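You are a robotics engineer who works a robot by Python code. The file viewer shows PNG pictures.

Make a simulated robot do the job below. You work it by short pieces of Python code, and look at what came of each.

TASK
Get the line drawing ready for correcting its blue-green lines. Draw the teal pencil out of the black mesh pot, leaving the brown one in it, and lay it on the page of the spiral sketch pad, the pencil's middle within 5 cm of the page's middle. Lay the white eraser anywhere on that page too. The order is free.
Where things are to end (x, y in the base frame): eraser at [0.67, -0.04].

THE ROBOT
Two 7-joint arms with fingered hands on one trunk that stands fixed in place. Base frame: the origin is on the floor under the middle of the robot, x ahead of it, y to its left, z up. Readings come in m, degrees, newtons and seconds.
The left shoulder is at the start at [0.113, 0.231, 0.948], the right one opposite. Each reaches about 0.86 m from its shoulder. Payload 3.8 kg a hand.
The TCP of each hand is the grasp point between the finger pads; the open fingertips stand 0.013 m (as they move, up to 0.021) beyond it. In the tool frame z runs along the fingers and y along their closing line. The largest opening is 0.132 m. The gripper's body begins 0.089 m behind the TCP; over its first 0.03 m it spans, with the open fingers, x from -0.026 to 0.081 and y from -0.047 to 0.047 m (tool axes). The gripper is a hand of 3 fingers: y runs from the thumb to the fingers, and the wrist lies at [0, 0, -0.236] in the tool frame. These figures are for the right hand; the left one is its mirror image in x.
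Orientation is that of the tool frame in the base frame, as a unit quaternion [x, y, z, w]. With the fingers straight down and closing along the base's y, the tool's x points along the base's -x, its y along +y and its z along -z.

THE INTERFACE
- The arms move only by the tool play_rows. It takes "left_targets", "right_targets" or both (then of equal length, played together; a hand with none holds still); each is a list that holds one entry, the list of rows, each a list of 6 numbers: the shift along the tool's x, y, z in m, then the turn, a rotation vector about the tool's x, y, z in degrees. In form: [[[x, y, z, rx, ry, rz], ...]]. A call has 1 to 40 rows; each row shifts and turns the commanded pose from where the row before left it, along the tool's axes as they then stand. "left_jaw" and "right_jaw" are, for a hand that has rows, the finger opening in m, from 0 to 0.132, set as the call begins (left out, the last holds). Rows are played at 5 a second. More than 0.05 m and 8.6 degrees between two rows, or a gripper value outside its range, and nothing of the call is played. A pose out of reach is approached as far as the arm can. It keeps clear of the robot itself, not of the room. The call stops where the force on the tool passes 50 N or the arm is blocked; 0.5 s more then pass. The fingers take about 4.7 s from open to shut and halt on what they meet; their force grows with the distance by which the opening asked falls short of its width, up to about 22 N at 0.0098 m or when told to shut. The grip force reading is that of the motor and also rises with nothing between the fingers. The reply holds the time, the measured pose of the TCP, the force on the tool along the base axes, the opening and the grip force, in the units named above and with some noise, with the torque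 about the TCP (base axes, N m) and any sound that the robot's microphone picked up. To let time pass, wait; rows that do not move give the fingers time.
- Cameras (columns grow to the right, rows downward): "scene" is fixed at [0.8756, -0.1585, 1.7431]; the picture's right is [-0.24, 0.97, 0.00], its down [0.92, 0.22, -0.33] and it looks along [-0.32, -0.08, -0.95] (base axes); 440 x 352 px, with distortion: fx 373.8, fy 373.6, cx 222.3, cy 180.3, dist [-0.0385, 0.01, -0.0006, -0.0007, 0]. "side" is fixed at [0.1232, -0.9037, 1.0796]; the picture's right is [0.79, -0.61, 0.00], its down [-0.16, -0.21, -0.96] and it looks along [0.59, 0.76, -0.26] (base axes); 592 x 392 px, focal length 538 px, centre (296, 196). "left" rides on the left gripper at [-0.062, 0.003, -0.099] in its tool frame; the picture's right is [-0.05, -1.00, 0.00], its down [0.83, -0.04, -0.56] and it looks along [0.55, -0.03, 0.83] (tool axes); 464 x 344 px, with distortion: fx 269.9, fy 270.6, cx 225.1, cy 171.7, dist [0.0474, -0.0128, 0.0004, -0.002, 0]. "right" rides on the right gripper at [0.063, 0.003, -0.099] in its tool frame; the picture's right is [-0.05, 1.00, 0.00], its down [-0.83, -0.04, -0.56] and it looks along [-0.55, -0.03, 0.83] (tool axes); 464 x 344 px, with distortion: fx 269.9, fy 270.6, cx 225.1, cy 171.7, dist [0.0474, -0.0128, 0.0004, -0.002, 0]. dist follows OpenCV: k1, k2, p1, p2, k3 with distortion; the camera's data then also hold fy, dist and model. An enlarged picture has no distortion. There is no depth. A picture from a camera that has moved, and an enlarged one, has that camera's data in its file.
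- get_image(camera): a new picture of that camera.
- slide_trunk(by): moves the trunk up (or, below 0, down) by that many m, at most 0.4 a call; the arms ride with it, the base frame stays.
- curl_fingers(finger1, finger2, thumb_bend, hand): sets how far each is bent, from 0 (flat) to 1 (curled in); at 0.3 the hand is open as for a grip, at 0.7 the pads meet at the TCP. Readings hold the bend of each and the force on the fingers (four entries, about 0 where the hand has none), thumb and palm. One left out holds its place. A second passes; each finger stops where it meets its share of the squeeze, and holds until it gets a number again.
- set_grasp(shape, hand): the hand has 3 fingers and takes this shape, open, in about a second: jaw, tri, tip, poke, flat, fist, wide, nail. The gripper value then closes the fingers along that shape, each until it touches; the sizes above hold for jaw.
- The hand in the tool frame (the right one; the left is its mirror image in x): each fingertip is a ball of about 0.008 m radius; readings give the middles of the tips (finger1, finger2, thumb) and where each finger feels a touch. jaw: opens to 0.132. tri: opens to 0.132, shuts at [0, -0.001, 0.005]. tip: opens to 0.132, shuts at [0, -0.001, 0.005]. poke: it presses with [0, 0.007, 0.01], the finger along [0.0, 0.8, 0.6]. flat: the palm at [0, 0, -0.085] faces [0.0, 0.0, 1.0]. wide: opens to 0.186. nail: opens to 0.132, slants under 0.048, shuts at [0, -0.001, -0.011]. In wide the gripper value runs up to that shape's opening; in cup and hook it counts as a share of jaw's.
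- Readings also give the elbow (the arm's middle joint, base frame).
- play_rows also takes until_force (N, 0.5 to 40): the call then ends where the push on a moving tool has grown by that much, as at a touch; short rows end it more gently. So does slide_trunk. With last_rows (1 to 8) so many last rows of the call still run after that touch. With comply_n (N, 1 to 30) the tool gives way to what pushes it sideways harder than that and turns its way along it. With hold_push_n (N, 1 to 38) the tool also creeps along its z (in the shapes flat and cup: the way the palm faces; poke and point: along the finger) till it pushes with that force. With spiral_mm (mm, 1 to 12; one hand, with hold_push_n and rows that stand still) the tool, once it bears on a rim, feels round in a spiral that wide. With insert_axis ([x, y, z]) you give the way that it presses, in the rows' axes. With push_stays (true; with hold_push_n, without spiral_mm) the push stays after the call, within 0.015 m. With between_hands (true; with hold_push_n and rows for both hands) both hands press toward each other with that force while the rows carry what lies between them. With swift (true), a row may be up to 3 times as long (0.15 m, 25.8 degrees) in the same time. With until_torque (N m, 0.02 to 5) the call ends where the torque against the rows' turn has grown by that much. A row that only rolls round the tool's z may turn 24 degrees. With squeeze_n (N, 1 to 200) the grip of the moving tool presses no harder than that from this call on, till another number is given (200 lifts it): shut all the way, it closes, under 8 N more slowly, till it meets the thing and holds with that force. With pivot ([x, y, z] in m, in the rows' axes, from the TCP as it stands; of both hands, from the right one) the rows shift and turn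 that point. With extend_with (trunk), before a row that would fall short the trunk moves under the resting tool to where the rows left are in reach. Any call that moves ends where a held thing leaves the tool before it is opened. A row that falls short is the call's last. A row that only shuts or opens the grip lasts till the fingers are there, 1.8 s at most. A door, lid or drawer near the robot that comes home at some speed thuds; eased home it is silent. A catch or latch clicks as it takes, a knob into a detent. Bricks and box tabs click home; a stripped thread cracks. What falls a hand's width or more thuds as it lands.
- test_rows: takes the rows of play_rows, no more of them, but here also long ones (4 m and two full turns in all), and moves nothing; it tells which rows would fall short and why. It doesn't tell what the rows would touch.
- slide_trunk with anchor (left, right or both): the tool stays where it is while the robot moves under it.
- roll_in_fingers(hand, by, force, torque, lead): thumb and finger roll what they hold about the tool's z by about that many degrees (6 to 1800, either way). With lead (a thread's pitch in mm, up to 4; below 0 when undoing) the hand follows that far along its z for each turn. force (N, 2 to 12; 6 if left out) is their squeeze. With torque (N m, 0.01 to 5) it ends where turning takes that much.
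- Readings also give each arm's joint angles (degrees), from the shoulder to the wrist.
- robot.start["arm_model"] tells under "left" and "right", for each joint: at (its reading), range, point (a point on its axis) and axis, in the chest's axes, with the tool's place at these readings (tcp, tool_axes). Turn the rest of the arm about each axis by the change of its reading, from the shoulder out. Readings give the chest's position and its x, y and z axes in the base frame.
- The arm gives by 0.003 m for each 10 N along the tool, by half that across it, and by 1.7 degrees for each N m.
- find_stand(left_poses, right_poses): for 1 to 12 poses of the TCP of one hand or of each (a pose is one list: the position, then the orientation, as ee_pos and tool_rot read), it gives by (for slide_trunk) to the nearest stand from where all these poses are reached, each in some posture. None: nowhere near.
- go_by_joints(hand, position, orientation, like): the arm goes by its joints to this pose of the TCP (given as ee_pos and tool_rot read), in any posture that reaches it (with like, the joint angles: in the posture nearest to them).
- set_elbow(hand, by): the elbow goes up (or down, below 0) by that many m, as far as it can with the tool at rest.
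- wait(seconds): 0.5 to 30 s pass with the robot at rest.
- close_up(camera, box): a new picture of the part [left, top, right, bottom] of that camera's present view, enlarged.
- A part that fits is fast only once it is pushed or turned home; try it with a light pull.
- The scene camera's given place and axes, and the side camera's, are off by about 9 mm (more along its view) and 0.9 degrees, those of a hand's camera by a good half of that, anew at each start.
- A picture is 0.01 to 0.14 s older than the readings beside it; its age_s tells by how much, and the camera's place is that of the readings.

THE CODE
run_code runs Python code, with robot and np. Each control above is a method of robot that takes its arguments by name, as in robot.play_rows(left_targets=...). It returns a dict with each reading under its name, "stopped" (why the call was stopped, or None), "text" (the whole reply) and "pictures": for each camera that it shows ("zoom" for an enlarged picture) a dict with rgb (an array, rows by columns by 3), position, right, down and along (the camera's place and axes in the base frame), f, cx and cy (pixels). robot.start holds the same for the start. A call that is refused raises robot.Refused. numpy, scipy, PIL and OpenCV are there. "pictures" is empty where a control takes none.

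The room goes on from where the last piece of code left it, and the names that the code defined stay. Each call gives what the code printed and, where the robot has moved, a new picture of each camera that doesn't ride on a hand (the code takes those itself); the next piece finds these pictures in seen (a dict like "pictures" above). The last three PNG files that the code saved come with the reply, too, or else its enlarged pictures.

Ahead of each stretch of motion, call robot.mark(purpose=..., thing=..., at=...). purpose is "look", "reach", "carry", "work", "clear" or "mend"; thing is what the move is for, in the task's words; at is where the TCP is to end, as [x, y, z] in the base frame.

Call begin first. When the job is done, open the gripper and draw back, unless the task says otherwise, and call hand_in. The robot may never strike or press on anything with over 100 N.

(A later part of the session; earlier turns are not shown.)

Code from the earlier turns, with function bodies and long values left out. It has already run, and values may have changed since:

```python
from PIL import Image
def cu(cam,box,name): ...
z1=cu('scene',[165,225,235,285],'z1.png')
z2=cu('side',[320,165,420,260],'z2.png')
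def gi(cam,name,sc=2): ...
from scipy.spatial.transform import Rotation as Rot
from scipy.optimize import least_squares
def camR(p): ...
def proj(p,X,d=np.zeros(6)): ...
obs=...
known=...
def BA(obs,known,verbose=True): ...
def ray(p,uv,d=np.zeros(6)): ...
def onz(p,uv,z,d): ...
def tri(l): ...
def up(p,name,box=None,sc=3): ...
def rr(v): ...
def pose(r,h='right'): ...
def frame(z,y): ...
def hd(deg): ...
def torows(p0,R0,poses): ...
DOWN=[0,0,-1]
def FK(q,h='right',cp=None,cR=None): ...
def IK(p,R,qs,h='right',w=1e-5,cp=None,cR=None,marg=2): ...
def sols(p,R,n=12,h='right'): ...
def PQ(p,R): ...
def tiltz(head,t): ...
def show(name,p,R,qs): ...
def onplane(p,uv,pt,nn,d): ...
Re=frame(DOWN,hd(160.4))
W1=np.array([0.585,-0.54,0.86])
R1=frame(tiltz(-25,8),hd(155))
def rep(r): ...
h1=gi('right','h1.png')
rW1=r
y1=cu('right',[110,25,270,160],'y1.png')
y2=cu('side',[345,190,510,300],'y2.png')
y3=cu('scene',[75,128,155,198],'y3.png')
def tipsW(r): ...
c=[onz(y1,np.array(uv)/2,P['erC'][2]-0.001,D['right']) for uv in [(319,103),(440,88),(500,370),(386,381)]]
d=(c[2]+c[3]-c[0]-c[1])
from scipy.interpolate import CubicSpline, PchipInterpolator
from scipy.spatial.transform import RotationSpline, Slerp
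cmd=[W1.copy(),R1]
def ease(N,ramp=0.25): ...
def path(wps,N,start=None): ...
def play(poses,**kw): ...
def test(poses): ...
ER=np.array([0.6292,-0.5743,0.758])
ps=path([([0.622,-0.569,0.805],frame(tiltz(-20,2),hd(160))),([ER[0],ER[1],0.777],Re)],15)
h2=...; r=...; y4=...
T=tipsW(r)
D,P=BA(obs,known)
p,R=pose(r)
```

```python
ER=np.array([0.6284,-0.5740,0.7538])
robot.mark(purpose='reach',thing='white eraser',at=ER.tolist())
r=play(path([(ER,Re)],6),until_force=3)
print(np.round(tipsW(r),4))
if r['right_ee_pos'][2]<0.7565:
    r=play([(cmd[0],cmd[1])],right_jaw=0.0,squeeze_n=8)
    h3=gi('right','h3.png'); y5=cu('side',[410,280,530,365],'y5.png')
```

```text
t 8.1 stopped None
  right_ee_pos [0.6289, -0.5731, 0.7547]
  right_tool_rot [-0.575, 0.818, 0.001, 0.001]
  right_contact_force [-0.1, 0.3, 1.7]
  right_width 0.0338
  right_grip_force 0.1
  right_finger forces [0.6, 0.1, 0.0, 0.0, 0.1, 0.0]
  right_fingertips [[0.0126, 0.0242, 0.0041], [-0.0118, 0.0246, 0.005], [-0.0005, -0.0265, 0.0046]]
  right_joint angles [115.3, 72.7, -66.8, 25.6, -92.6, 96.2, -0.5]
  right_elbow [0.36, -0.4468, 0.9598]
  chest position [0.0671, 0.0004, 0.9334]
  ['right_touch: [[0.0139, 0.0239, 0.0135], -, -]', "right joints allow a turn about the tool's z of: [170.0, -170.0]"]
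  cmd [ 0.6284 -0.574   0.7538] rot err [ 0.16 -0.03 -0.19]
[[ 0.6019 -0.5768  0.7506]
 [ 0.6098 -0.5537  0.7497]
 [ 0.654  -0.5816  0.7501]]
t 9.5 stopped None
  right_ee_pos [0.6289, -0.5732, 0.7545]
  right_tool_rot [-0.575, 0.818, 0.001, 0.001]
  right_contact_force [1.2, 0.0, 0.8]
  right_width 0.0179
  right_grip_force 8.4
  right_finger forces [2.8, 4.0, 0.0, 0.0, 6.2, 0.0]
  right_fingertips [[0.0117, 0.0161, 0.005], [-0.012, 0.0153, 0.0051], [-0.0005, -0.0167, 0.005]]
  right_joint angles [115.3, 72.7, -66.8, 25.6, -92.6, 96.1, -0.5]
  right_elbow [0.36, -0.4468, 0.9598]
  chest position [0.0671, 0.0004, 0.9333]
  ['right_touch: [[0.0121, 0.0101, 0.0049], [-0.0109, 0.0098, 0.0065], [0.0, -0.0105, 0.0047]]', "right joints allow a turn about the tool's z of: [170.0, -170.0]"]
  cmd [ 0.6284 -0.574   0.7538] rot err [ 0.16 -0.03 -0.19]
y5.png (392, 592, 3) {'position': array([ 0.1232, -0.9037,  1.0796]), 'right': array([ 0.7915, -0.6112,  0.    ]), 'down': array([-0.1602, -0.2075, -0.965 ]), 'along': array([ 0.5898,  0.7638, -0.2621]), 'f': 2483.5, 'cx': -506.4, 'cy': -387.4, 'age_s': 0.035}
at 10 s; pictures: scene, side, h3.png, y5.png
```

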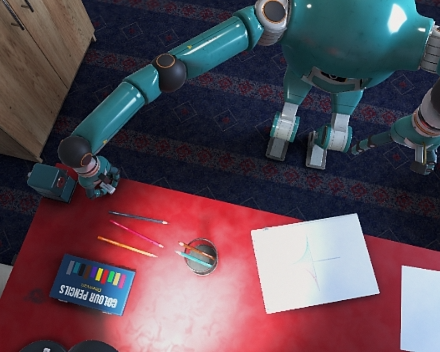

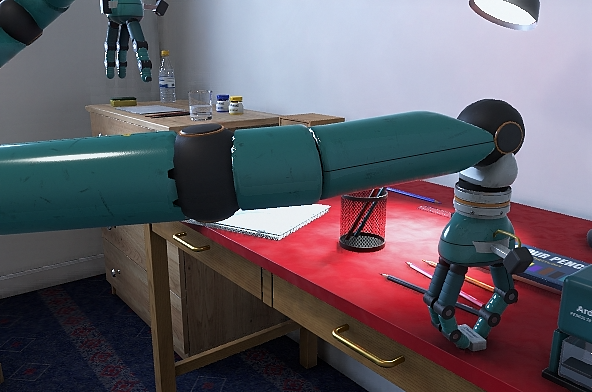

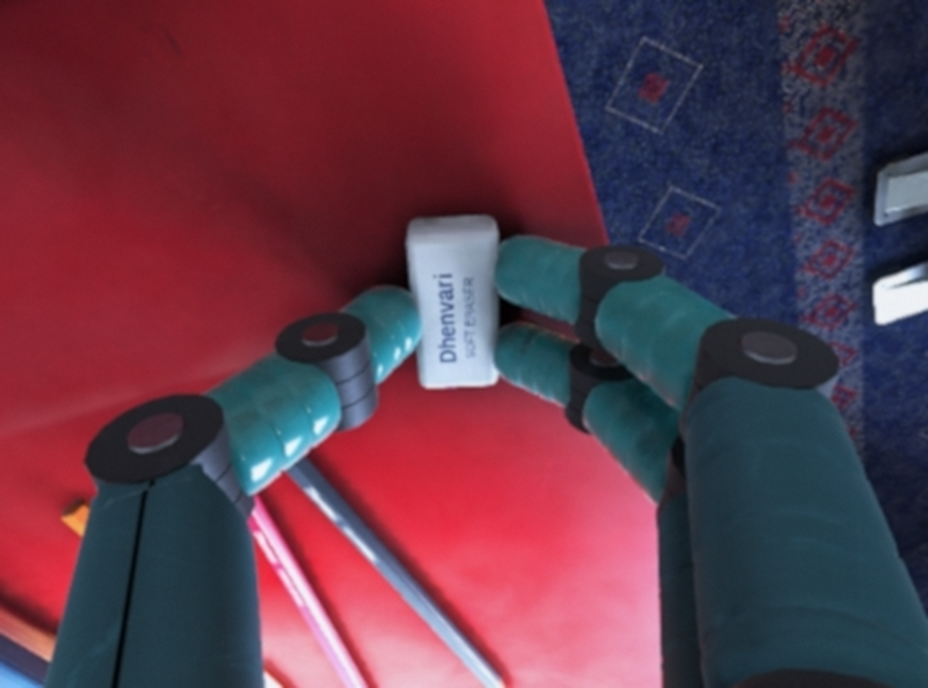

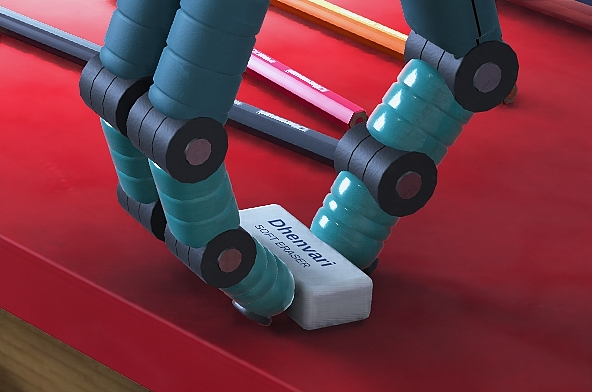

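```python
EP=np.array([0.67,-0.04,0.7635]); Rp=frame(DOWN,hd(113))
robot.mark(purpose='carry',thing='white eraser',at=EP.tolist())
ps=path([([0.622,-0.562,0.795],frame(tiltz(-20,2),hd(159))),([0.605,-0.45,0.825],frame(tiltz(-10,4),hd(150))),([0.605,-0.27,0.83],frame(tiltz(0,5),hd(134))),([0.65,-0.09,0.815],frame(tiltz(10,2),hd(118))),([0.668,-0.044,0.792],Rp),([0.67,-0.04,0.772],Rp)],24)
if test(ps):
    r=play(ps)
    h4=gi('right','h4.png'); y6=cu('side',[190,150,340,250],'y6.png')
```

```text
max step 0.035 2.9
every row is in reach
right fingertips at the last pose, as now bent (base frame): [[0.653, -0.03, 0.767], [0.675, -0.022, 0.767], [0.677, -0.056, 0.768]]
t 14.7 stopped None
  right_ee_pos [0.6696, -0.0408, 0.772]
  right_tool_rot [-0.201, 0.98, 0.0, 0.0]
  right_contact_force [0.2, -0.4, -0.1]
  right_width 0.0178
  right_grip_force 8.1
  right_finger forces [3.0, 3.2, 0.0, 0.1, 6.2, 0.1]
  right_fingertips [[0.0117, 0.0161, 0.005], [-0.0126, 0.0161, 0.0054], [-0.0005, -0.0167, 0.005]]
  right_joint angles [129.0, 32.0, -70.4, 47.7, -91.0, 97.9, 111.1]
  right_elbow [0.441, -0.2243, 0.9655]
  chest position [0.0689, 0.0002, 0.9348]
  ['right_touch: [[0.0121, 0.0104, 0.0046], [-0.0113, 0.0085, 0.0045], [0.0001, -0.0114, 0.0043]]', "right joints allow a turn about the tool's z of: [60.0, -280.0]"]
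  cmd [ 0.67  -0.04   0.772] rot err [-0.   -0.    0.18]
y6.png (392, 592, 3) {'position': array([ 0.1232, -0.9037,  1.0796]), 'right': array([ 0.7915, -0.6112,  0.    ]), 'down': array([-0.1602, -0.2075, -0.965 ]), 'along': array([ 0.5898,  0.7638, -0.2621]), 'f': 2110.9, 'cx': 417.5, 'cy': 180.3, 'age_s': 0.023}
at 15 s; pictures: scene, side, h4.png, y6.png
```

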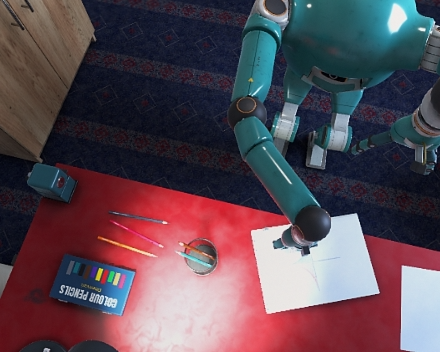

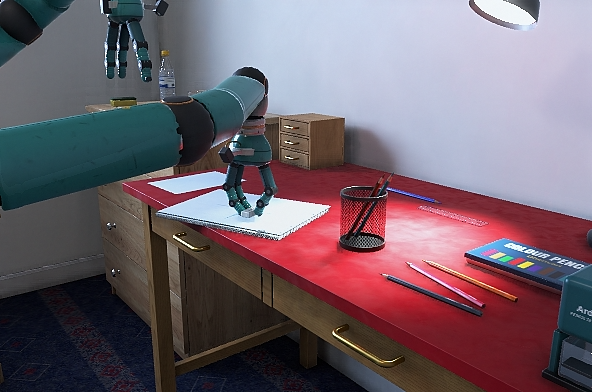

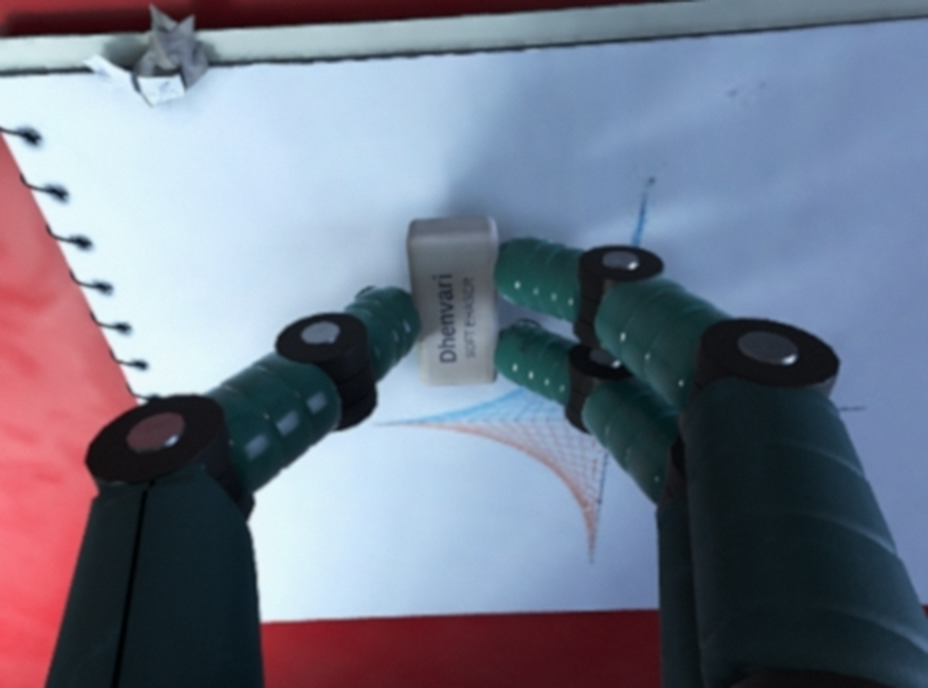

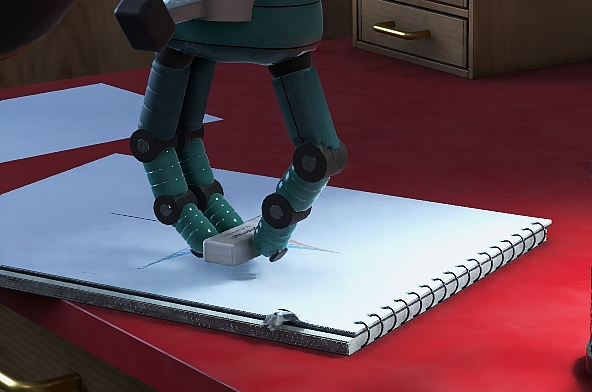

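```python
r=play([(np.array([0.67,-0.04,z]),Rp) for z in (0.7695,0.7672,0.7655,0.7642,0.7632)],until_force=2)
```

```text
t 16.4 stopped stopped in row 5 (right hand): the force on the tool changed by as much as was asked; the commanded pose now lies on the row's line, as far along as the tool got
  right_ee_pos [0.671, -0.0412, 0.7644]
  right_tool_rot [-0.201, 0.98, 0.001, 0.0]
  right_contact_force [0.0, 0.5, -0.2]
  right_width 0.0168
  right_grip_force 8.0
  right_finger forces [3.4, 3.3, 0.0, 0.1, 7.0, 0.1]
  right_fingertips [[0.0116, 0.0143, 0.0042], [-0.0115, 0.0153, 0.0043], [-0.0005, -0.0167, 0.005]]
  right_joint angles [128.3, 32.0, -70.6, 47.8, -91.2, 97.2, 111.1]
  right_elbow [0.4413, -0.2242, 0.963]
  chest position [0.0689, 0.0002, 0.9348]
  ['right_touch: [[0.0118, 0.0083, 0.005], [-0.0108, 0.0084, 0.0046], [0.0001, -0.0112, 0.0044]]', "right joints allow a turn about the tool's z of: [60.0, -280.0]", "stopped in row 5 (right hand): the force on the tool changed by as much as was asked; the commanded pose now lies on the row's line, as far along as the tool got"]
  cmd [ 0.671  -0.0412  0.7644] rot err [0. 0. 0.]
at 16 s; pictures: scene, side
```

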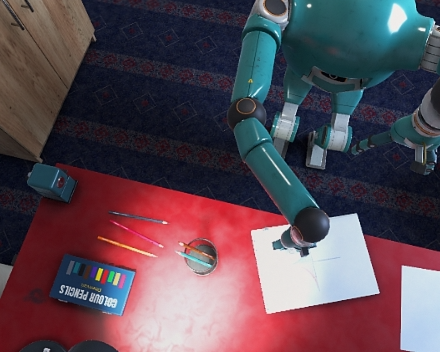

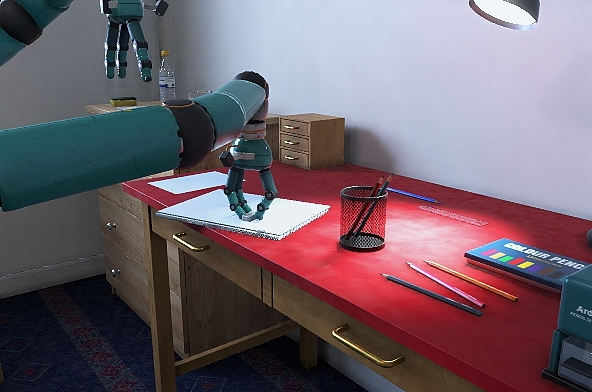

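```python
s=least_squares(rr,[0.76,-0.26,0.84,0.04]); pot=s.x; print('pot',pot)
tip=P['tealtip']; bot=tri([('scene',z1,(290,243)),('side',z2,(236,294))]); btip=P['browntip']; bbot=tri([('scene',z1,(305,197)),('side',z2,(202,305))])
a=(tip-bot)/np.linalg.norm(tip-bot); print(tip,bot,a,btip,bbot,(btip-bbot)/np.linalg.norm(btip-bbot))
n=np.cross(a,[1,0,0]); n/=np.linalg.norm(n); e=np.cross(n,a)
Rg=frame(e,n); G=tip-0.032*a-0.0045*e; print('G',G)
def handpts(w):
    o=w/2; S=[]
    def seg(p,q,r,k=6): 
        for t in np.linspace(0,1,k): S.append(list(np.array(p)*(1-t)+np.array(q)*t)+[r])
    for x in (0.012,-0.012):
        seg([x,o+0.008,0.005],[x,0.026+0.8*o,-0.013],0.0085); seg([x,0.026+0.8*o,-0.013],[x,0.044+0.3*o,-0.046],0.0095); seg([x,0.044+0.3*o,-0.046],[x,0.028,-0.092],0.0105)
    seg([0,-o-0.009,0.005],[0,-0.02-0.75*o,-0.017],0.0095); seg([0,-0.02-0.75*o,-0.017],[0,-0.044-0.3*o,-0.047],0.0105); seg([0,-0.044-0.3*o,-0.047],[0,-0.028,-0.092],0.012)
    seg([0,-0.02,-0.112],[0,0.02,-0.112],0.03); seg([0,0,-0.15],[0,0,-0.236],0.045); seg([0.069,0.003,-0.107],[0.08,0.003,-0.125],0.02,3)
    return np.array(S)
def dseg(X,p,q):
    d=q-p; t=np.clip((X-p)@d/(d@d),0,1); return np.linalg.norm(X-p-t[:,None]*d,axis=1)
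def dpot(X):
    return np.hypot(np.linalg.norm(X[:,:2]-pot[:2],axis=1)-pot[3],np.maximum(0,X[:,2]-(pot[2]-0.001)))-0.002
def clear(p,R,w):
    S=handpts(w); X=p+R.apply(S[:,:3]); r_=S[:,3]
    return np.round(1000*np.array([(X[:,2]-r_).min()-0.74,(dpot(X)-r_).min(),(dseg(X,bbot,btip)-r_-0.004).min(),(dseg(X,bot,tip)-r_-0.004).min(),(dseg(X,np.array([.671,-.041,.752])-0.013*hd(23),np.array([.671,-.041,.752])+0.013*hd(23))-r_-0.01).min()]))
print('desk,pot,brown,teal,eraser',clear(G,Rg,0.03),clear(G,Rg,0.008))
sl=Slerp([0,1],Rot.concatenate([Rp,Rg]))
PG=G-0.055*e
ps=path([([0.669,-0.043,0.80],sl(0.02)),([0.66,-0.12,0.85],sl(0.35)),([0.66,-0.24,0.868],sl(0.8)),(G-0.085*e+[0,0.002,0.004],sl(0.99)),(PG,Rg)],20)
test(ps)
for p,R in ps: print(p.round(3),clear(p,R,0.03))
test(ps+[(G,Rg),(G+0.04*a,Rg),(G+0.04*a+[0,0,0.09],Rg)])
```

```text
pot [ 0.76281807 -0.25943479  0.83808165  0.03965402]
[ 0.77324296 -0.31714946  0.88241578] [ 0.77371052 -0.23192185  0.74566806] [-0.00290165 -0.52892652  0.84866266] [ 0.75134575 -0.31703292  0.88207105] [ 0.75264743 -0.23101826  0.74494276] [-0.00804116 -0.53135585  0.84711056]
G [ 0.76883583 -0.3002169   0.85524749]
desk,pot,brown,teal,eraser [ 29.  12.  16.  11. 183.] [ 29.   6.   8.  -0. 183.]
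max step 0.025 8.4
right hand would fall short: row 16, 17, 18 (row 16: joint 5, 7 at its end (1 is at the shoulder); short by 0.02 m and 7.0 degrees; another posture of the arm reaches the last pose; with extend_with the robot looks for a place from which the rows are in reach)
right fingertips at the last pose, as now bent (base frame): [[0.717, -0.28, 0.854], [0.717, -0.293, 0.874], [0.716, -0.314, 0.847]]
[ 0.671 -0.041  0.77 ] [ 15. 135. 158. 167.   8.]
[ 0.67  -0.042  0.786] [ 31. 134. 165. 173.  18.]
[ 0.669 -0.043  0.802] [ 48. 134. 172. 181.  32.]
[ 0.667 -0.051  0.816] [ 61. 130. 174. 183.  42.]
[ 0.664 -0.066  0.829] [ 73. 122. 168. 179.  52.]
[ 0.662 -0.085  0.838] [ 82. 113. 159. 170.  64.]
[ 0.66  -0.105  0.846] [ 89. 106. 148. 160.  76.]
[ 0.66  -0.124  0.851] [ 94.  98. 138. 151.  88.]
[ 0.66  -0.141  0.855] [ 98.  85. 127. 142. 101.]
[ 0.66  -0.16   0.859] [102.  74. 117. 132. 116.]
[ 0.66  -0.178  0.863] [104.  65. 107. 123. 131.]
[ 0.66  -0.197  0.865] [104.  57.  97. 115. 147.]
[ 0.66  -0.216  0.867] [ 92.  52.  89. 108. 163.]
[ 0.66  -0.236  0.868] [ 79.  50.  81. 101. 177.]
[ 0.662 -0.257  0.867] [ 64.  50.  74.  95. 194.]
[ 0.669 -0.281  0.864] [ 48.  47.  64.  86. 207.]
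[ 0.679 -0.296  0.86 ] [ 36.  36.  56.  77. 207.]
[ 0.692 -0.299  0.858] [ 32.  25.  45.  66. 202.]
[ 0.708 -0.3    0.856] [ 29.  14.  32.  51. 195.]
[ 0.714 -0.3    0.855] [ 28.  11.  27.  46. 193.]
max step 0.09 8.4
right hand would fall short: row 16, 17, 18, 19, 20, 21, 22, 23 (row 16: joint 5, 7 at its end (1 is at the shoulder); short by 0.02 m and 7.0 degrees; another posture of the arm reaches the last pose; with extend_with the robot looks for a place from which the rows are in reach)
right fingertips at the last pose, as now bent (base frame): [[0.772, -0.301, 0.978], [0.772, -0.314, 0.998], [0.771, -0.335, 0.971]]
at 16 s; pictures: scene, side
```

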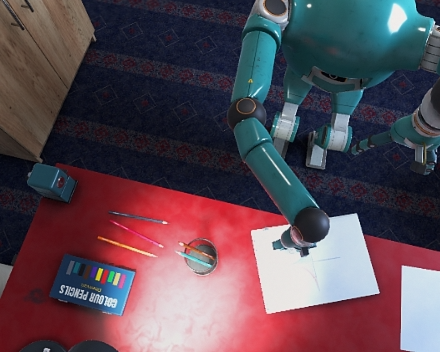

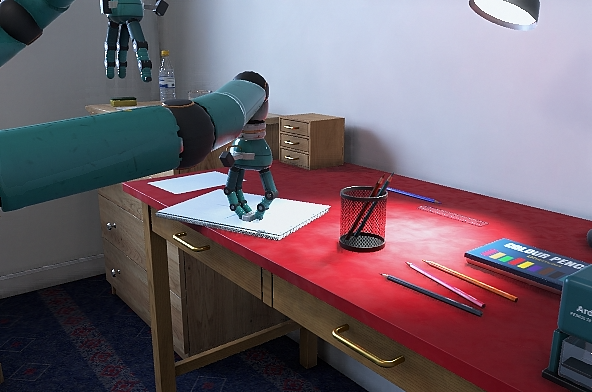

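```python
qn=np.array(r['right_joint angles'])
L1=np.array([0.66,-0.05,0.805]); qL=show('lift',L1,Rp,qn)
for back in (0.07,0.10):
  for qs in ([91,78,-60,101,-13,-46,42],[70,70,-45,110,-10,-46,20]):
    PG=G-back*e
    qPG=show('pg',PG,Rg,np.array(qs,float))
    for t in np.linspace(0,1,9):
        pp,RR,pts=FK(qL+(qPG-qL)*t); print('   ',pp.round(3),RR.apply([0,0,1]).round(2),pts[3].round(2),clear(pp,RR,0.03))
    qG=show('G',G,Rg,qPG); qU=show('U',G+0.04*a+[0,0,0.085],Rg,qG)
```

```text
lift [131.  35. -69.  52. -90. 101. 113.] err 0.0 elbow [ 0.44 -0.24  0.98] wrist [ 0.66 -0.05  1.04]
pg [ 85.  88. -59. 119. -15. -55.  47.] err 0.0 elbow [ 0.27 -0.52  0.92] wrist [ 0.46 -0.3   0.85]
    [ 0.66  -0.05   0.805] [-0. -0. -1.] [ 0.44 -0.24  0.98] [ 50. 132. 171. 181.  33.]
    [ 0.675 -0.009  0.785] [ 0.07  0.34 -0.94] [ 0.43 -0.28  0.96] [ 25. 148. 174. 181.   5.]
    [0.685 0.019 0.794] [ 0.15  0.63 -0.76] [ 0.43 -0.33  0.94] [ 31. 135. 182. 192.  31.]
    [0.696 0.024 0.823] [ 0.27  0.82 -0.51] [ 0.41 -0.37  0.92] [ 59. 111. 150. 163.  54.]
    [0.71  0.001 0.857] [ 0.43  0.87 -0.26] [ 0.39 -0.41  0.91] [ 66.  96. 135. 152.  66.]
    [ 0.725 -0.049  0.883] [ 0.62  0.79 -0.05] [ 0.36 -0.44  0.9 ] [ 64.  82. 129. 142.  79.]
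    [ 0.734 -0.122  0.892] [0.8  0.59 0.06] [ 0.33 -0.47  0.9 ] [ 60.  41.  93. 101. 104.]
    [ 0.728 -0.208  0.881] [0.95 0.32 0.07] [ 0.3  -0.5   0.91] [ 48.  11.  46.  62. 144.]
    [ 0.699 -0.3    0.855] [ 1. -0.  0.] [ 0.27 -0.52  0.92] [ 28.  19.  40.  60. 199.]
G [ 91.  79. -60. 103. -14. -47.  43.] err 0.0 elbow [ 0.31 -0.49  0.9 ] wrist [ 0.53 -0.3   0.85]
U [104.  87. -60. 104.   8. -43.  29.] err 0.0 elbow [ 0.29 -0.5   0.96] wrist [ 0.53 -0.32  0.97]
pg [ 66.  79. -32. 118. -11. -52.  31.] err 0.0 elbow [ 0.26 -0.52  0.86] wrist [ 0.46 -0.3   0.85]
    [ 0.66  -0.05   0.805] [-0. -0. -1.] [ 0.44 -0.24  0.98] [ 50. 132. 171. 181.  33.]
    [0.666 0.004 0.778] [ 0.03  0.39 -0.92] [ 0.44 -0.28  0.95] [ 17. 155. 183. 191.   8.]
    [0.671 0.039 0.791] [ 0.09  0.71 -0.7 ] [ 0.43 -0.32  0.91] [ 26. 131. 175. 185.  30.]
    [0.684 0.042 0.827] [ 0.22  0.89 -0.41] [ 0.41 -0.36  0.89] [ 62. 101. 141. 156.  51.]
    [0.703 0.01  0.868] [ 0.4   0.91 -0.12] [ 0.38 -0.4   0.86] [ 59.  90. 128. 146.  60.]
    [ 0.723 -0.052  0.897] [0.62 0.78 0.08] [ 0.35 -0.44  0.85] [ 62.  81. 125. 141.  76.]
    [ 0.734 -0.133  0.904] [0.81 0.56 0.17] [ 0.32 -0.47  0.84] [ 61.  38.  90.  98. 107.]
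    [ 0.728 -0.219  0.888] [0.95 0.29 0.13] [ 0.29 -0.49  0.84] [ 50.  15.  43.  59. 148.]
    [ 0.699 -0.3    0.855] [ 1. -0.  0.] [ 0.26 -0.52  0.86] [ 28.  19.  40.  60. 199.]
G [ 76.  71. -37. 103. -10. -44.  26.] err 0.0 elbow [ 0.3  -0.49  0.84] wrist [ 0.53 -0.3   0.85]
U [ 89.  81. -37. 103.  12. -45.  15.] err 0.0 elbow [ 0.3  -0.5   0.91] wrist [ 0.53 -0.32  0.97]
pg [ 83.  92. -59. 126. -16. -59.  49.] err 0.0 elbow [ 0.25 -0.53  0.93] wrist [ 0.43 -0.3   0.85]
    [ 0.66  -0.05   0.805] [-0. -0. -1.] [ 0.44 -0.24  0.98] [ 50. 132. 171. 181.  33.]
    [ 0.675 -0.01   0.784] [ 0.07  0.35 -0.94] [ 0.43 -0.29  0.96] [ 24. 147. 172. 180.   4.]
    [0.683 0.017 0.793] [ 0.16  0.63 -0.76] [ 0.42 -0.33  0.94] [ 29. 133. 180. 191.  28.]
    [0.69  0.021 0.821] [ 0.27  0.82 -0.51] [ 0.41 -0.37  0.92] [ 57. 111. 150. 164.  50.]
    [ 0.7   -0.003  0.855] [ 0.43  0.87 -0.25] [ 0.38 -0.41  0.91] [ 63. 100. 140. 157.  70.]
    [ 0.71  -0.053  0.881] [ 0.62  0.78 -0.05] [ 0.35 -0.45  0.9 ] [ 62.  88. 134. 148.  85.]
    [ 0.714 -0.125  0.89 ] [0.8  0.59 0.07] [ 0.32 -0.48  0.91] [ 58.  48.  97. 108. 111.]
    [ 0.703 -0.21   0.88 ] [0.95 0.32 0.07] [ 0.29 -0.51  0.92] [ 47.  23.  63.  76. 152.]
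    [ 0.669 -0.3    0.855] [ 1. -0.  0.] [ 0.25 -0.53  0.93] [ 28.  44.  68.  89. 210.]
G [ 91.  80. -61. 103. -14. -47.  44.] err 0.0 elbow [ 0.31 -0.49  0.9 ] wrist [ 0.53 -0.3   0.85]
U [105.  87. -61. 104.   8. -43.  30.] err 0.0 elbow [ 0.29 -0.5   0.96] wrist [ 0.53 -0.32  0.97]
pg [ 62.  83. -31. 125. -12. -56.  34.] err 0.0 elbow [ 0.24 -0.53  0.87] wrist [ 0.43 -0.3   0.85]
    [ 0.66  -0.05   0.805] [-0. -0. -1.] [ 0.44 -0.24  0.98] [ 50. 132. 171. 181.  33.]
    [0.666 0.002 0.776] [ 0.03  0.4  -0.92] [ 0.43 -0.28  0.94] [ 14. 153. 181. 189.   5.]
    [0.669 0.035 0.787] [ 0.09  0.71 -0.7 ] [ 0.42 -0.33  0.91] [ 22. 126. 170. 181.  25.]
    [0.679 0.035 0.823] [ 0.23  0.89 -0.4 ] [ 0.4  -0.37  0.88] [ 57.  99. 139. 154.  44.]
    [0.695 0.001 0.864] [ 0.41  0.9  -0.12] [ 0.38 -0.41  0.86] [ 55.  93. 131. 150.  64.]
    [ 0.71  -0.062  0.893] [0.62 0.78 0.08] [ 0.34 -0.45  0.85] [ 59.  83. 128. 142.  84.]
    [ 0.715 -0.141  0.901] [0.82 0.55 0.16] [ 0.31 -0.48  0.84] [ 59.  41.  89. 101. 116.]
    [ 0.703 -0.224  0.886] [0.95 0.28 0.13] [ 0.27 -0.51  0.85] [ 48.  25.  57.  70. 158.]
    [ 0.669 -0.3    0.855] [ 1. -0.  0.] [ 0.24 -0.53  0.87] [ 28.  44.  68.  89. 210.]
G [ 76.  72. -37. 103. -10. -44.  26.] err 0.0 elbow [ 0.3  -0.49  0.84] wrist [ 0.53 -0.3   0.85]
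U [ 89.  81. -38. 103.  12. -45.  15.] err 0.0 elbow [ 0.3  -0.5   0.91] wrist [ 0.53 -0.32  0.97]
at 16 s; pictures: none, as the robot has not moved
```

```python
def jpath(pts_,qa,qb,N,start_p,f0=0.0,f1=1.0,Rend=None,Rstart=None):
    ps=np.array([start_p]+[np.array(w,float) for w in pts_])
    d=np.linalg.norm(np.diff(ps,axis=0),axis=1); u=np.r_[0,np.cumsum(d)]/d.sum(); u[-1]=1
    C=PchipInterpolator(u,ps)
    M=41; us=np.linspace(0,1,M); Q=[]; RS=[]
    for t in us:
        w=np.clip((t-f0)/(f1-f0),0,1); w=0.5*w+0.5*w*w*(3-2*w)
        qs=qa+(qb-qa)*w
        s=least_squares(lambda x: np.r_[FK(np.r_[x,qs[4:]])[0]-C(t),2e-4*(x[2]-qs[2]),1e-6*(x-qs[:4])],qs[:4])
        q=np.r_[s.x,qs[4:]]; Q.append(q); RS.append(FK(q)[1])
    e0=(Rstart*RS[0].inv()).as_rotvec(); e1=(Rend*RS[-1].inv()).as_rotvec()
    RS=[Rot.from_rotvec(e0*(1-t)+e1*t)*R for t,R in zip(us,RS)]
    PP=C(us); dd=[np.hypot(np.linalg.norm(PP[i+1]-PP[i]),0.2*(RS[i].inv()*RS[i+1]).magnitude()) for i in range(M-1)]
    v=np.r_[0,np.cumsum(dd)]/np.sum(dd); tt=np.clip(np.interp(ease(N),v,us),0,1); S=Slerp(us,Rot.concatenate(RS))
    Q=np.array(Q)
    return [(C(t),S(t)) for t in tt],[np.array([np.interp(t,us,Q[:,j]) for j in range(7)]) for t in tt]
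PG=G-0.055*e
for qs in ([91,78,-60,101,-13,-46,42],[70,70,-45,110,-10,-46,20]):
    qPG=show('pg',PG,Rg,np.array(qs,float))
    ps,Q=jpath([[0.669,-0.043,0.80],[0.665,-0.11,0.85],[0.66,-0.23,0.868],G-0.09*e+[0,0.004,0.004],PG],qn,qPG,26,cmd[0],0.06,0.92,Rg,cmd[1])
    test(ps)
    for (p,R),q in zip(ps,Q): print(p.round(3),q.round(0),clear(p,R,0.03))
```

```text
pg [ 86.  86. -59. 116. -14. -54.  46.] err 0.0 elbow [ 0.28 -0.51  0.91] wrist [ 0.48 -0.3   0.85]
max step 0.018 7.2
every row is in reach
right fingertips at the last pose, as now bent (base frame): [[0.717, -0.28, 0.854], [0.717, -0.293, 0.874], [0.716, -0.314, 0.847]]
[ 0.671 -0.041  0.767] [129.  32. -71.  48. -91.  97. 111.] [ 13. 135. 157. 166.   6.]
[ 0.67  -0.041  0.776] [129.  33. -71.  50. -91.  97. 111.] [ 22. 135. 161. 170.  11.]
[ 0.67  -0.042  0.788] [130.  35. -71.  54. -91.  96. 111.] [ 34. 135. 166. 175.  19.]
[ 0.669 -0.043  0.799] [130.  39. -70.  60. -89.  93. 109.] [ 44. 133. 169. 178.  27.]
[ 0.668 -0.046  0.809] [129.  44. -70.  66. -87.  89. 107.] [ 53. 129. 169. 177.  36.]
[ 0.668 -0.054  0.82 ] [128.  50. -70.  72. -84.  83. 105.] [ 63. 120. 163. 172.  45.]
[ 0.667 -0.066  0.829] [127.  57. -69.  78. -81.  77. 102.] [ 72. 108. 154. 164.  55.]
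[ 0.666 -0.08   0.837] [125.  63. -68.  83. -77.  70.  99.] [ 79.  96. 144. 154.  65.]
[ 0.666 -0.094  0.844] [122.  68. -68.  87. -73.  62.  96.] [ 85.  84. 132. 143.  76.]
[ 0.665 -0.108  0.849] [119.  74. -67.  91. -69.  54.  92.] [ 90.  73. 121. 133.  86.]
[ 0.664 -0.121  0.853] [115.  78. -67.  94. -65.  46.  89.] [ 93.  64. 111. 124.  96.]
[ 0.664 -0.134  0.856] [111.  83. -66.  98. -60.  37.  85.] [ 96.  57. 101. 117. 106.]
[ 0.663 -0.149  0.859] [106.  87. -65. 102. -56.  27.  81.] [ 86.  53.  94. 111. 116.]
[ 0.662 -0.164  0.862] [102.  90. -65. 105. -51.  18.  77.] [ 75.  51.  89. 108. 127.]
[ 0.661 -0.179  0.864] [ 98.  93. -64. 109. -46.   9.  73.] [ 65.  53.  87. 107. 139.]
[ 0.661 -0.195  0.866] [ 94.  95. -63. 113. -41.  -1.  69.] [ 57.  51.  88. 109. 151.]
[ 0.66  -0.211  0.867] [ 91.  97. -62. 116. -37. -10.  64.] [ 51.  45.  86. 103. 163.]
[ 0.66  -0.227  0.868] [ 88.  98. -62. 120. -32. -20.  60.] [ 46.  43.  78.  97. 175.]
[ 0.661 -0.243  0.867] [ 86.  98. -61. 122. -28. -28.  57.] [ 42.  42.  72.  92. 188.]
[ 0.664 -0.261  0.866] [ 85.  98. -60. 123. -24. -35.  54.] [ 39.  42.  65.  87. 200.]
[ 0.668 -0.279  0.863] [ 84.  96. -60. 124. -20. -42.  51.] [ 36.  45.  61.  83. 211.]
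[ 0.675 -0.293  0.86 ] [ 84.  94. -59. 124. -17. -49.  48.] [ 33.  42.  58.  79. 218.]
[ 0.686 -0.298  0.858] [ 85.  91. -59. 122. -14. -54.  46.] [ 31.  30.  50.  71. 208.]
[ 0.701 -0.3    0.856] [ 85.  88. -59. 119. -14. -54.  46.] [ 30.  18.  37.  57. 201.]
[ 0.711 -0.3    0.855] [ 86.  87. -59. 117. -14. -54.  46.] [ 29.  12.  30.  49. 195.]
[ 0.714 -0.3    0.855] [ 86.  86. -59. 116. -14. -54.  46.] [ 28.  11.  27.  46. 193.]
pg [ 68.  77. -33. 115. -11. -51.  29.] err 0.0 elbow [ 0.27 -0.51  0.85] wrist [ 0.48 -0.3   0.85]
max step 0.019 7.4
every row is in reach
right fingertips at the last pose, as now bent (base frame): [[0.717, -0.28, 0.853], [0.717, -0.293, 0.874], [0.716, -0.313, 0.847]]
[ 0.671 -0.041  0.767] [129.  32. -71.  48. -91.  97. 111.] [ 13. 135. 157. 166.   7.]
[ 0.67  -0.041  0.776] [129.  33. -71.  50. -91.  97. 111.] [ 22. 135. 161. 170.  11.]
[ 0.67  -0.042  0.789] [130.  36. -70.  54. -91.  96. 111.] [ 34. 135. 166. 175.  19.]
[ 0.669 -0.043  0.799] [129.  40. -70.  60. -89.  93. 109.] [ 44. 132. 168. 177.  28.]
[ 0.668 -0.046  0.809] [128.  45. -69.  66. -87.  89. 107.] [ 53. 128. 167. 176.  36.]
[ 0.668 -0.054  0.819] [127.  50. -67.  71. -84.  84. 104.] [ 62. 119. 162. 170.  45.]
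[ 0.667 -0.065  0.828] [124.  56. -66.  77. -80.  77. 100.] [ 70. 107. 153. 162.  55.]
[ 0.666 -0.078  0.837] [121.  62. -64.  81. -77.  71.  97.] [ 78.  95. 142. 152.  65.]
[ 0.666 -0.092  0.843] [118.  67. -62.  85. -73.  64.  93.] [ 84.  83. 131. 142.  76.]
[ 0.665 -0.106  0.849] [113.  72. -60.  89. -69.  56.  88.] [ 89.  72. 120. 132.  86.]
[ 0.665 -0.119  0.852] [108.  77. -58.  93. -64.  48.  84.] [ 93.  62. 110. 123.  95.]
[ 0.664 -0.133  0.856] [102.  81. -56.  97. -60.  39.  79.] [ 91.  55. 100. 115. 105.]
[ 0.663 -0.147  0.859] [ 96.  84. -54. 100. -55.  30.  74.] [ 78.  50.  93. 109. 115.]
[ 0.662 -0.163  0.862] [ 90.  87. -51. 104. -49.  20.  68.] [ 66.  49.  87. 105. 126.]
[ 0.661 -0.179  0.864] [ 85.  90. -49. 108. -44.  10.  63.] [ 56.  51.  85. 104. 138.]
[ 0.661 -0.195  0.866] [ 79.  92. -46. 112. -39.   1.  58.] [ 48.  50.  85. 106. 150.]
[ 0.66  -0.212  0.867] [ 74.  93. -44. 115. -34.  -9.  53.] [ 42.  45.  85. 102. 162.]
[ 0.66  -0.228  0.868] [ 70.  94. -42. 119. -29. -18.  47.] [ 38.  42.  77.  96. 175.]
[ 0.661 -0.246  0.867] [ 67.  94. -39. 121. -24. -27.  43.] [ 35.  42.  70.  91. 187.]
[ 0.664 -0.264  0.865] [ 65.  93. -38. 122. -20. -34.  39.] [ 32.  43.  64.  85. 199.]
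[ 0.669 -0.282  0.863] [ 64.  91. -36. 123. -16. -41.  35.] [ 30.  46.  60.  81. 210.]
[ 0.676 -0.294  0.86 ] [ 64.  87. -34. 122. -13. -47.  31.] [ 28.  39.  56.  78. 217.]
[ 0.688 -0.298  0.858] [ 65.  83. -33. 121. -11. -51.  29.] [ 29.  27.  48.  69. 210.]
[ 0.702 -0.3    0.856] [ 67.  80. -33. 118. -11. -51.  29.] [ 28.  17.  36.  56. 201.]
[ 0.711 -0.3    0.855] [ 68.  78. -33. 116. -11. -51.  29.] [ 28.  12.  29.  49. 195.]
[ 0.714 -0.3    0.855] [ 68.  77. -33. 115. -11. -51.  29.] [ 28.  11.  27.  46. 193.]
at 16 s; pictures: scene, side
```

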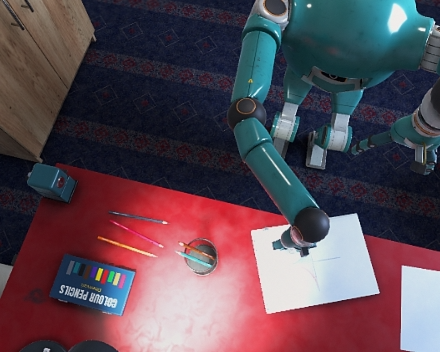

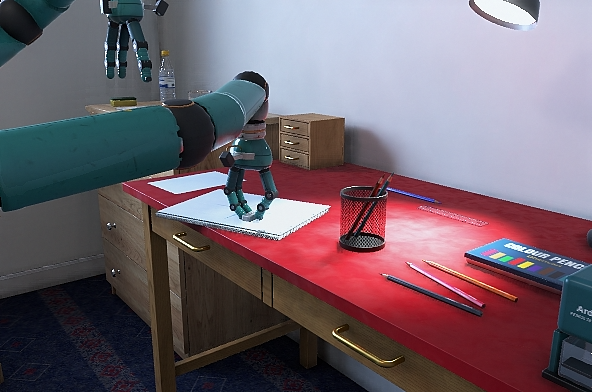

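```python
robot.mark(purpose='clear',thing='white eraser',at=[0.669,-0.043,0.80])
r=play([(cmd[0],cmd[1])],right_jaw=0.031)
PG=G-0.07*e
qPG=show('pg',PG,Rg,np.array([91,78,-60,101,-13,-46,42.]))
ps,Q=jpath([[0.669,-0.043,0.80],[0.665,-0.11,0.85],[0.66,-0.23,0.87],G-0.095*e+[0,0.008,0.006],PG],qn,qPG,25,cmd[0],0.06,0.94,Rg,cmd[1])
if r['right_width']>0.028 and test(ps):
    robot.mark(purpose='reach',thing='teal pencil',at=G.tolist())
    r=play(ps)
    rW3=r
    h5=gi('right','h5.png'); y7=cu('side',[270,140,420,260],'y7.png'); y8=cu('scene',[155,205,245,280],'y8.png')
```

```text
t 17.4 stopped None
  right_ee_pos [0.6712, -0.0413, 0.7644]
  right_tool_rot [-0.201, 0.98, 0.001, 0.0]
  right_contact_force [0.6, -0.4, -0.5]
  right_width 0.0325
  right_grip_force 0.0
  right_finger forces [0.1, 0.0, 0.1, 0.1, 0.0, 0.0]
  right_fingertips [[0.0118, 0.0242, 0.0043], [-0.0114, 0.0232, 0.0049], [-0.0004, -0.0252, 0.0044]]
  right_joint angles [128.3, 32.0, -70.6, 47.8, -91.2, 97.2, 111.1]
  right_elbow [0.4413, -0.2242, 0.963]
  chest position [0.0689, 0.0002, 0.9348]
  ["right joints allow a turn about the tool's z of: [60.0, -280.0]"]
  cmd [ 0.671  -0.0412  0.7644] rot err [0. 0. 0.]
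pg [ 85.  88. -59. 119. -15. -55.  47.] err 0.0 elbow [ 0.27 -0.52  0.92] wrist [ 0.46 -0.3   0.85]
max step 0.018 7.4
every row is in reach
right fingertips at the last pose, as now bent (base frame): [[0.702, -0.272, 0.858], [0.702, -0.285, 0.879], [0.701, -0.32, 0.843]]
t 23.2 stopped None
  right_ee_pos [0.6971, -0.2978, 0.8552]
  right_tool_rot [0.194, 0.679, 0.193, 0.681]
  right_contact_force [0.7, 0.6, -0.5]
  right_width 0.0325
  right_grip_force 0.0
  right_finger forces [0.0, 0.1, 0.0, 0.0, 0.0, 0.0]
  right_fingertips [[0.0118, 0.0242, 0.0043], [-0.0114, 0.0232, 0.0049], [-0.0004, -0.0252, 0.0044]]
  right_joint angles [79.1, -13.4, 51.6, 120.0, -163.6, 61.6, 75.1]
  right_elbow [0.2974, -0.111, 0.6888]
  chest position [0.0688, 0.0002, 0.9348]
  ["right joints allow a turn about the tool's z of: [130.0, -250.0]"]
  cmd [ 0.6988 -0.3001  0.8551] rot err [-0.16  0.01 -0.03]
y7.png (392, 592, 3) {'position': array([ 0.1232, -0.9037,  1.0796]), 'right': array([ 0.7915, -0.6112,  0.    ]), 'down': array([-0.1602, -0.2075, -0.965 ]), 'along': array([ 0.5898,  0.7638, -0.2621]), 'f': 1759.1, 'cx': 135.9, 'cy': 182.9, 'age_s': 0.037}
y8.png (351, 440, 3) {'position': array([ 0.8756, -0.1585,  1.7431]), 'right': array([-0.2365,  0.9716,  0.    ]), 'down': array([ 0.9183,  0.2235, -0.3266]), 'along': array([-0.3174, -0.0772, -0.9452]), 'f': 1737.9, 'cx': 323.8, 'cy': -115.2, 'age_s': 0.042}
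at 23 s; pictures: scene, side, h5.png, y7.png, y8.png
```

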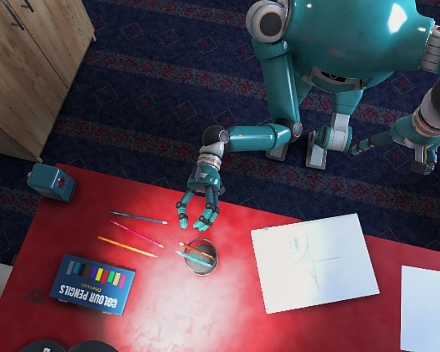

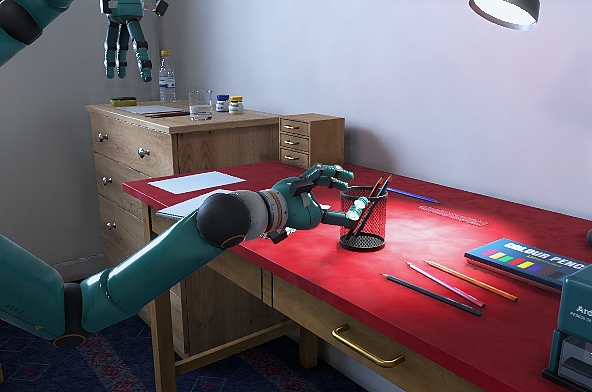

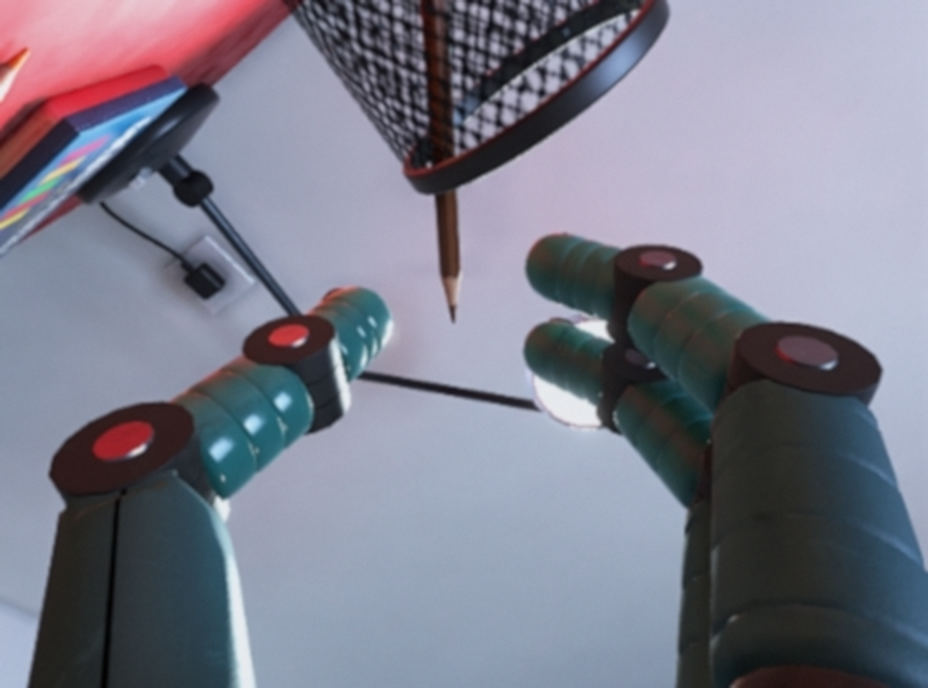

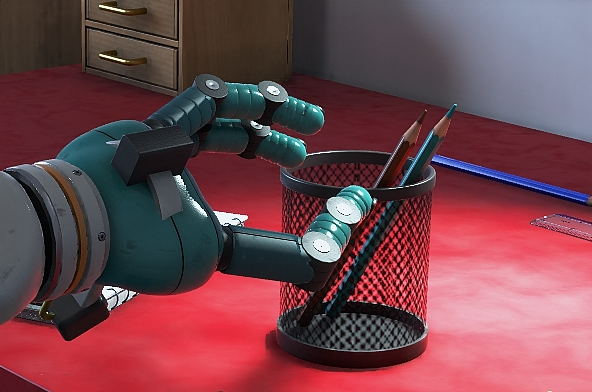

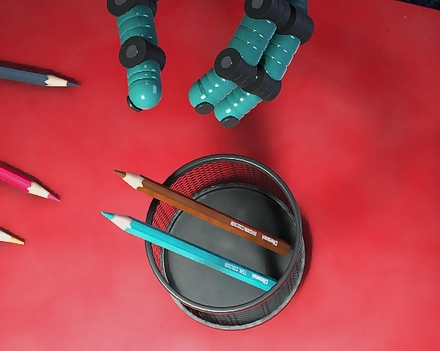

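```python
y9=cu('scene',[168,212,228,272],'y9.png'); ya=cu('side',[325,160,405,230],'ya.png'); yb=cu('right',[150,70,320,200],'yb.png')
from PIL import ImageDraw
def overlay(p,c,items,name,sc=2):
    im=Image.fromarray(p['rgb']); im=im.resize((im.width*sc,im.height*sc),Image.LANCZOS); d=ImageDraw.Draw(im)
    for X,rad in items:
        u=proj(p,X,D[c])*sc; rp=rad*p['f']/(camR(p)@(X-p['position']))[2]*sc
        d.ellipse([u[0]-rp,u[1]-rp,u[0]+rp,u[1]+rp],outline=(255,255,0))
    im.save(name)
T=tipsW(r); items=[(T[0],0.008),(T[1],0.008),(T[2],0.009),(tip,0.001),(btip,0.001),(tip-0.032*a,0.004),(tip-0.02*a,0.004),(tip-0.044*a,0.004)]
overlay(y9,'scene',items,'y9.png',3);overlay(ya,'side',items,'ya.png');overlay(yb,'right',items,'yb.png')
test([(G-0.035*e,Rg),(G,Rg),(G+0.04*a,Rg),(G+0.04*a+[0,0,0.045],Rg),(G+0.04*a+[0,0,0.09],Rg)])
print(robot.test_rows(right_targets=[[[0,0,0,0,0,0]]])['text'], np.round(T,4))
```

```text
y9.png (351, 440, 3) {'position': array([ 0.8756, -0.1585,  1.7431]), 'right': array([-0.2365,  0.9716,  0.    ]), 'down': array([ 0.9183,  0.2235, -0.3266]), 'along': array([-0.3174, -0.0772, -0.9452]), 'f': 2173.1, 'cx': 361.6, 'cy': -184.5, 'age_s': 0.042}
ya.png (392, 592, 3) {'position': array([ 0.1232, -0.9037,  1.0796]), 'right': array([ 0.7915, -0.6112,  0.    ]), 'down': array([-0.1602, -0.2075, -0.965 ]), 'along': array([ 0.5898,  0.7638, -0.2621]), 'f': 3015.6, 'cx': -90.4, 'cy': 201.6, 'age_s': 0.037}
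yb.png (348, 464, 3) {'position': array([ 0.5975, -0.2617,  0.8049]), 'right': array([-0.0009,  0.8213,  0.5705]), 'down': array([-0.5584, -0.4736,  0.6809]), 'along': array([ 0.8295, -0.318 ,  0.4591]), 'f': 727.7, 'cx': 205.1, 'cy': 271.9, 'age_s': 0.021}
max step 0.045 0.0
right hand would fall short: row 2, 3, 4, 5 (row 2: joint 5 at its end (1 is at the shoulder); short by 0.009 m and 0.0 degrees; another posture of the arm reaches the last pose; with extend_with the robot looks for a place from which the rows are in reach)
right fingertips at the last pose, as now bent (base frame): [[0.772, -0.293, 0.982], [0.772, -0.306, 1.003], [0.771, -0.341, 0.967]]
every row is in reach
right fingertips at the last pose, as now bent (base frame): [[0.702, -0.272, 0.858], [0.702, -0.285, 0.879], [0.701, -0.32, 0.843]] [[ 0.7015 -0.271   0.8579]
 [ 0.702  -0.2841  0.8771]
 [ 0.7015 -0.3194  0.8423]]
at 23 s; pictures: scene, side, y9.png, ya.png, yb.png
```

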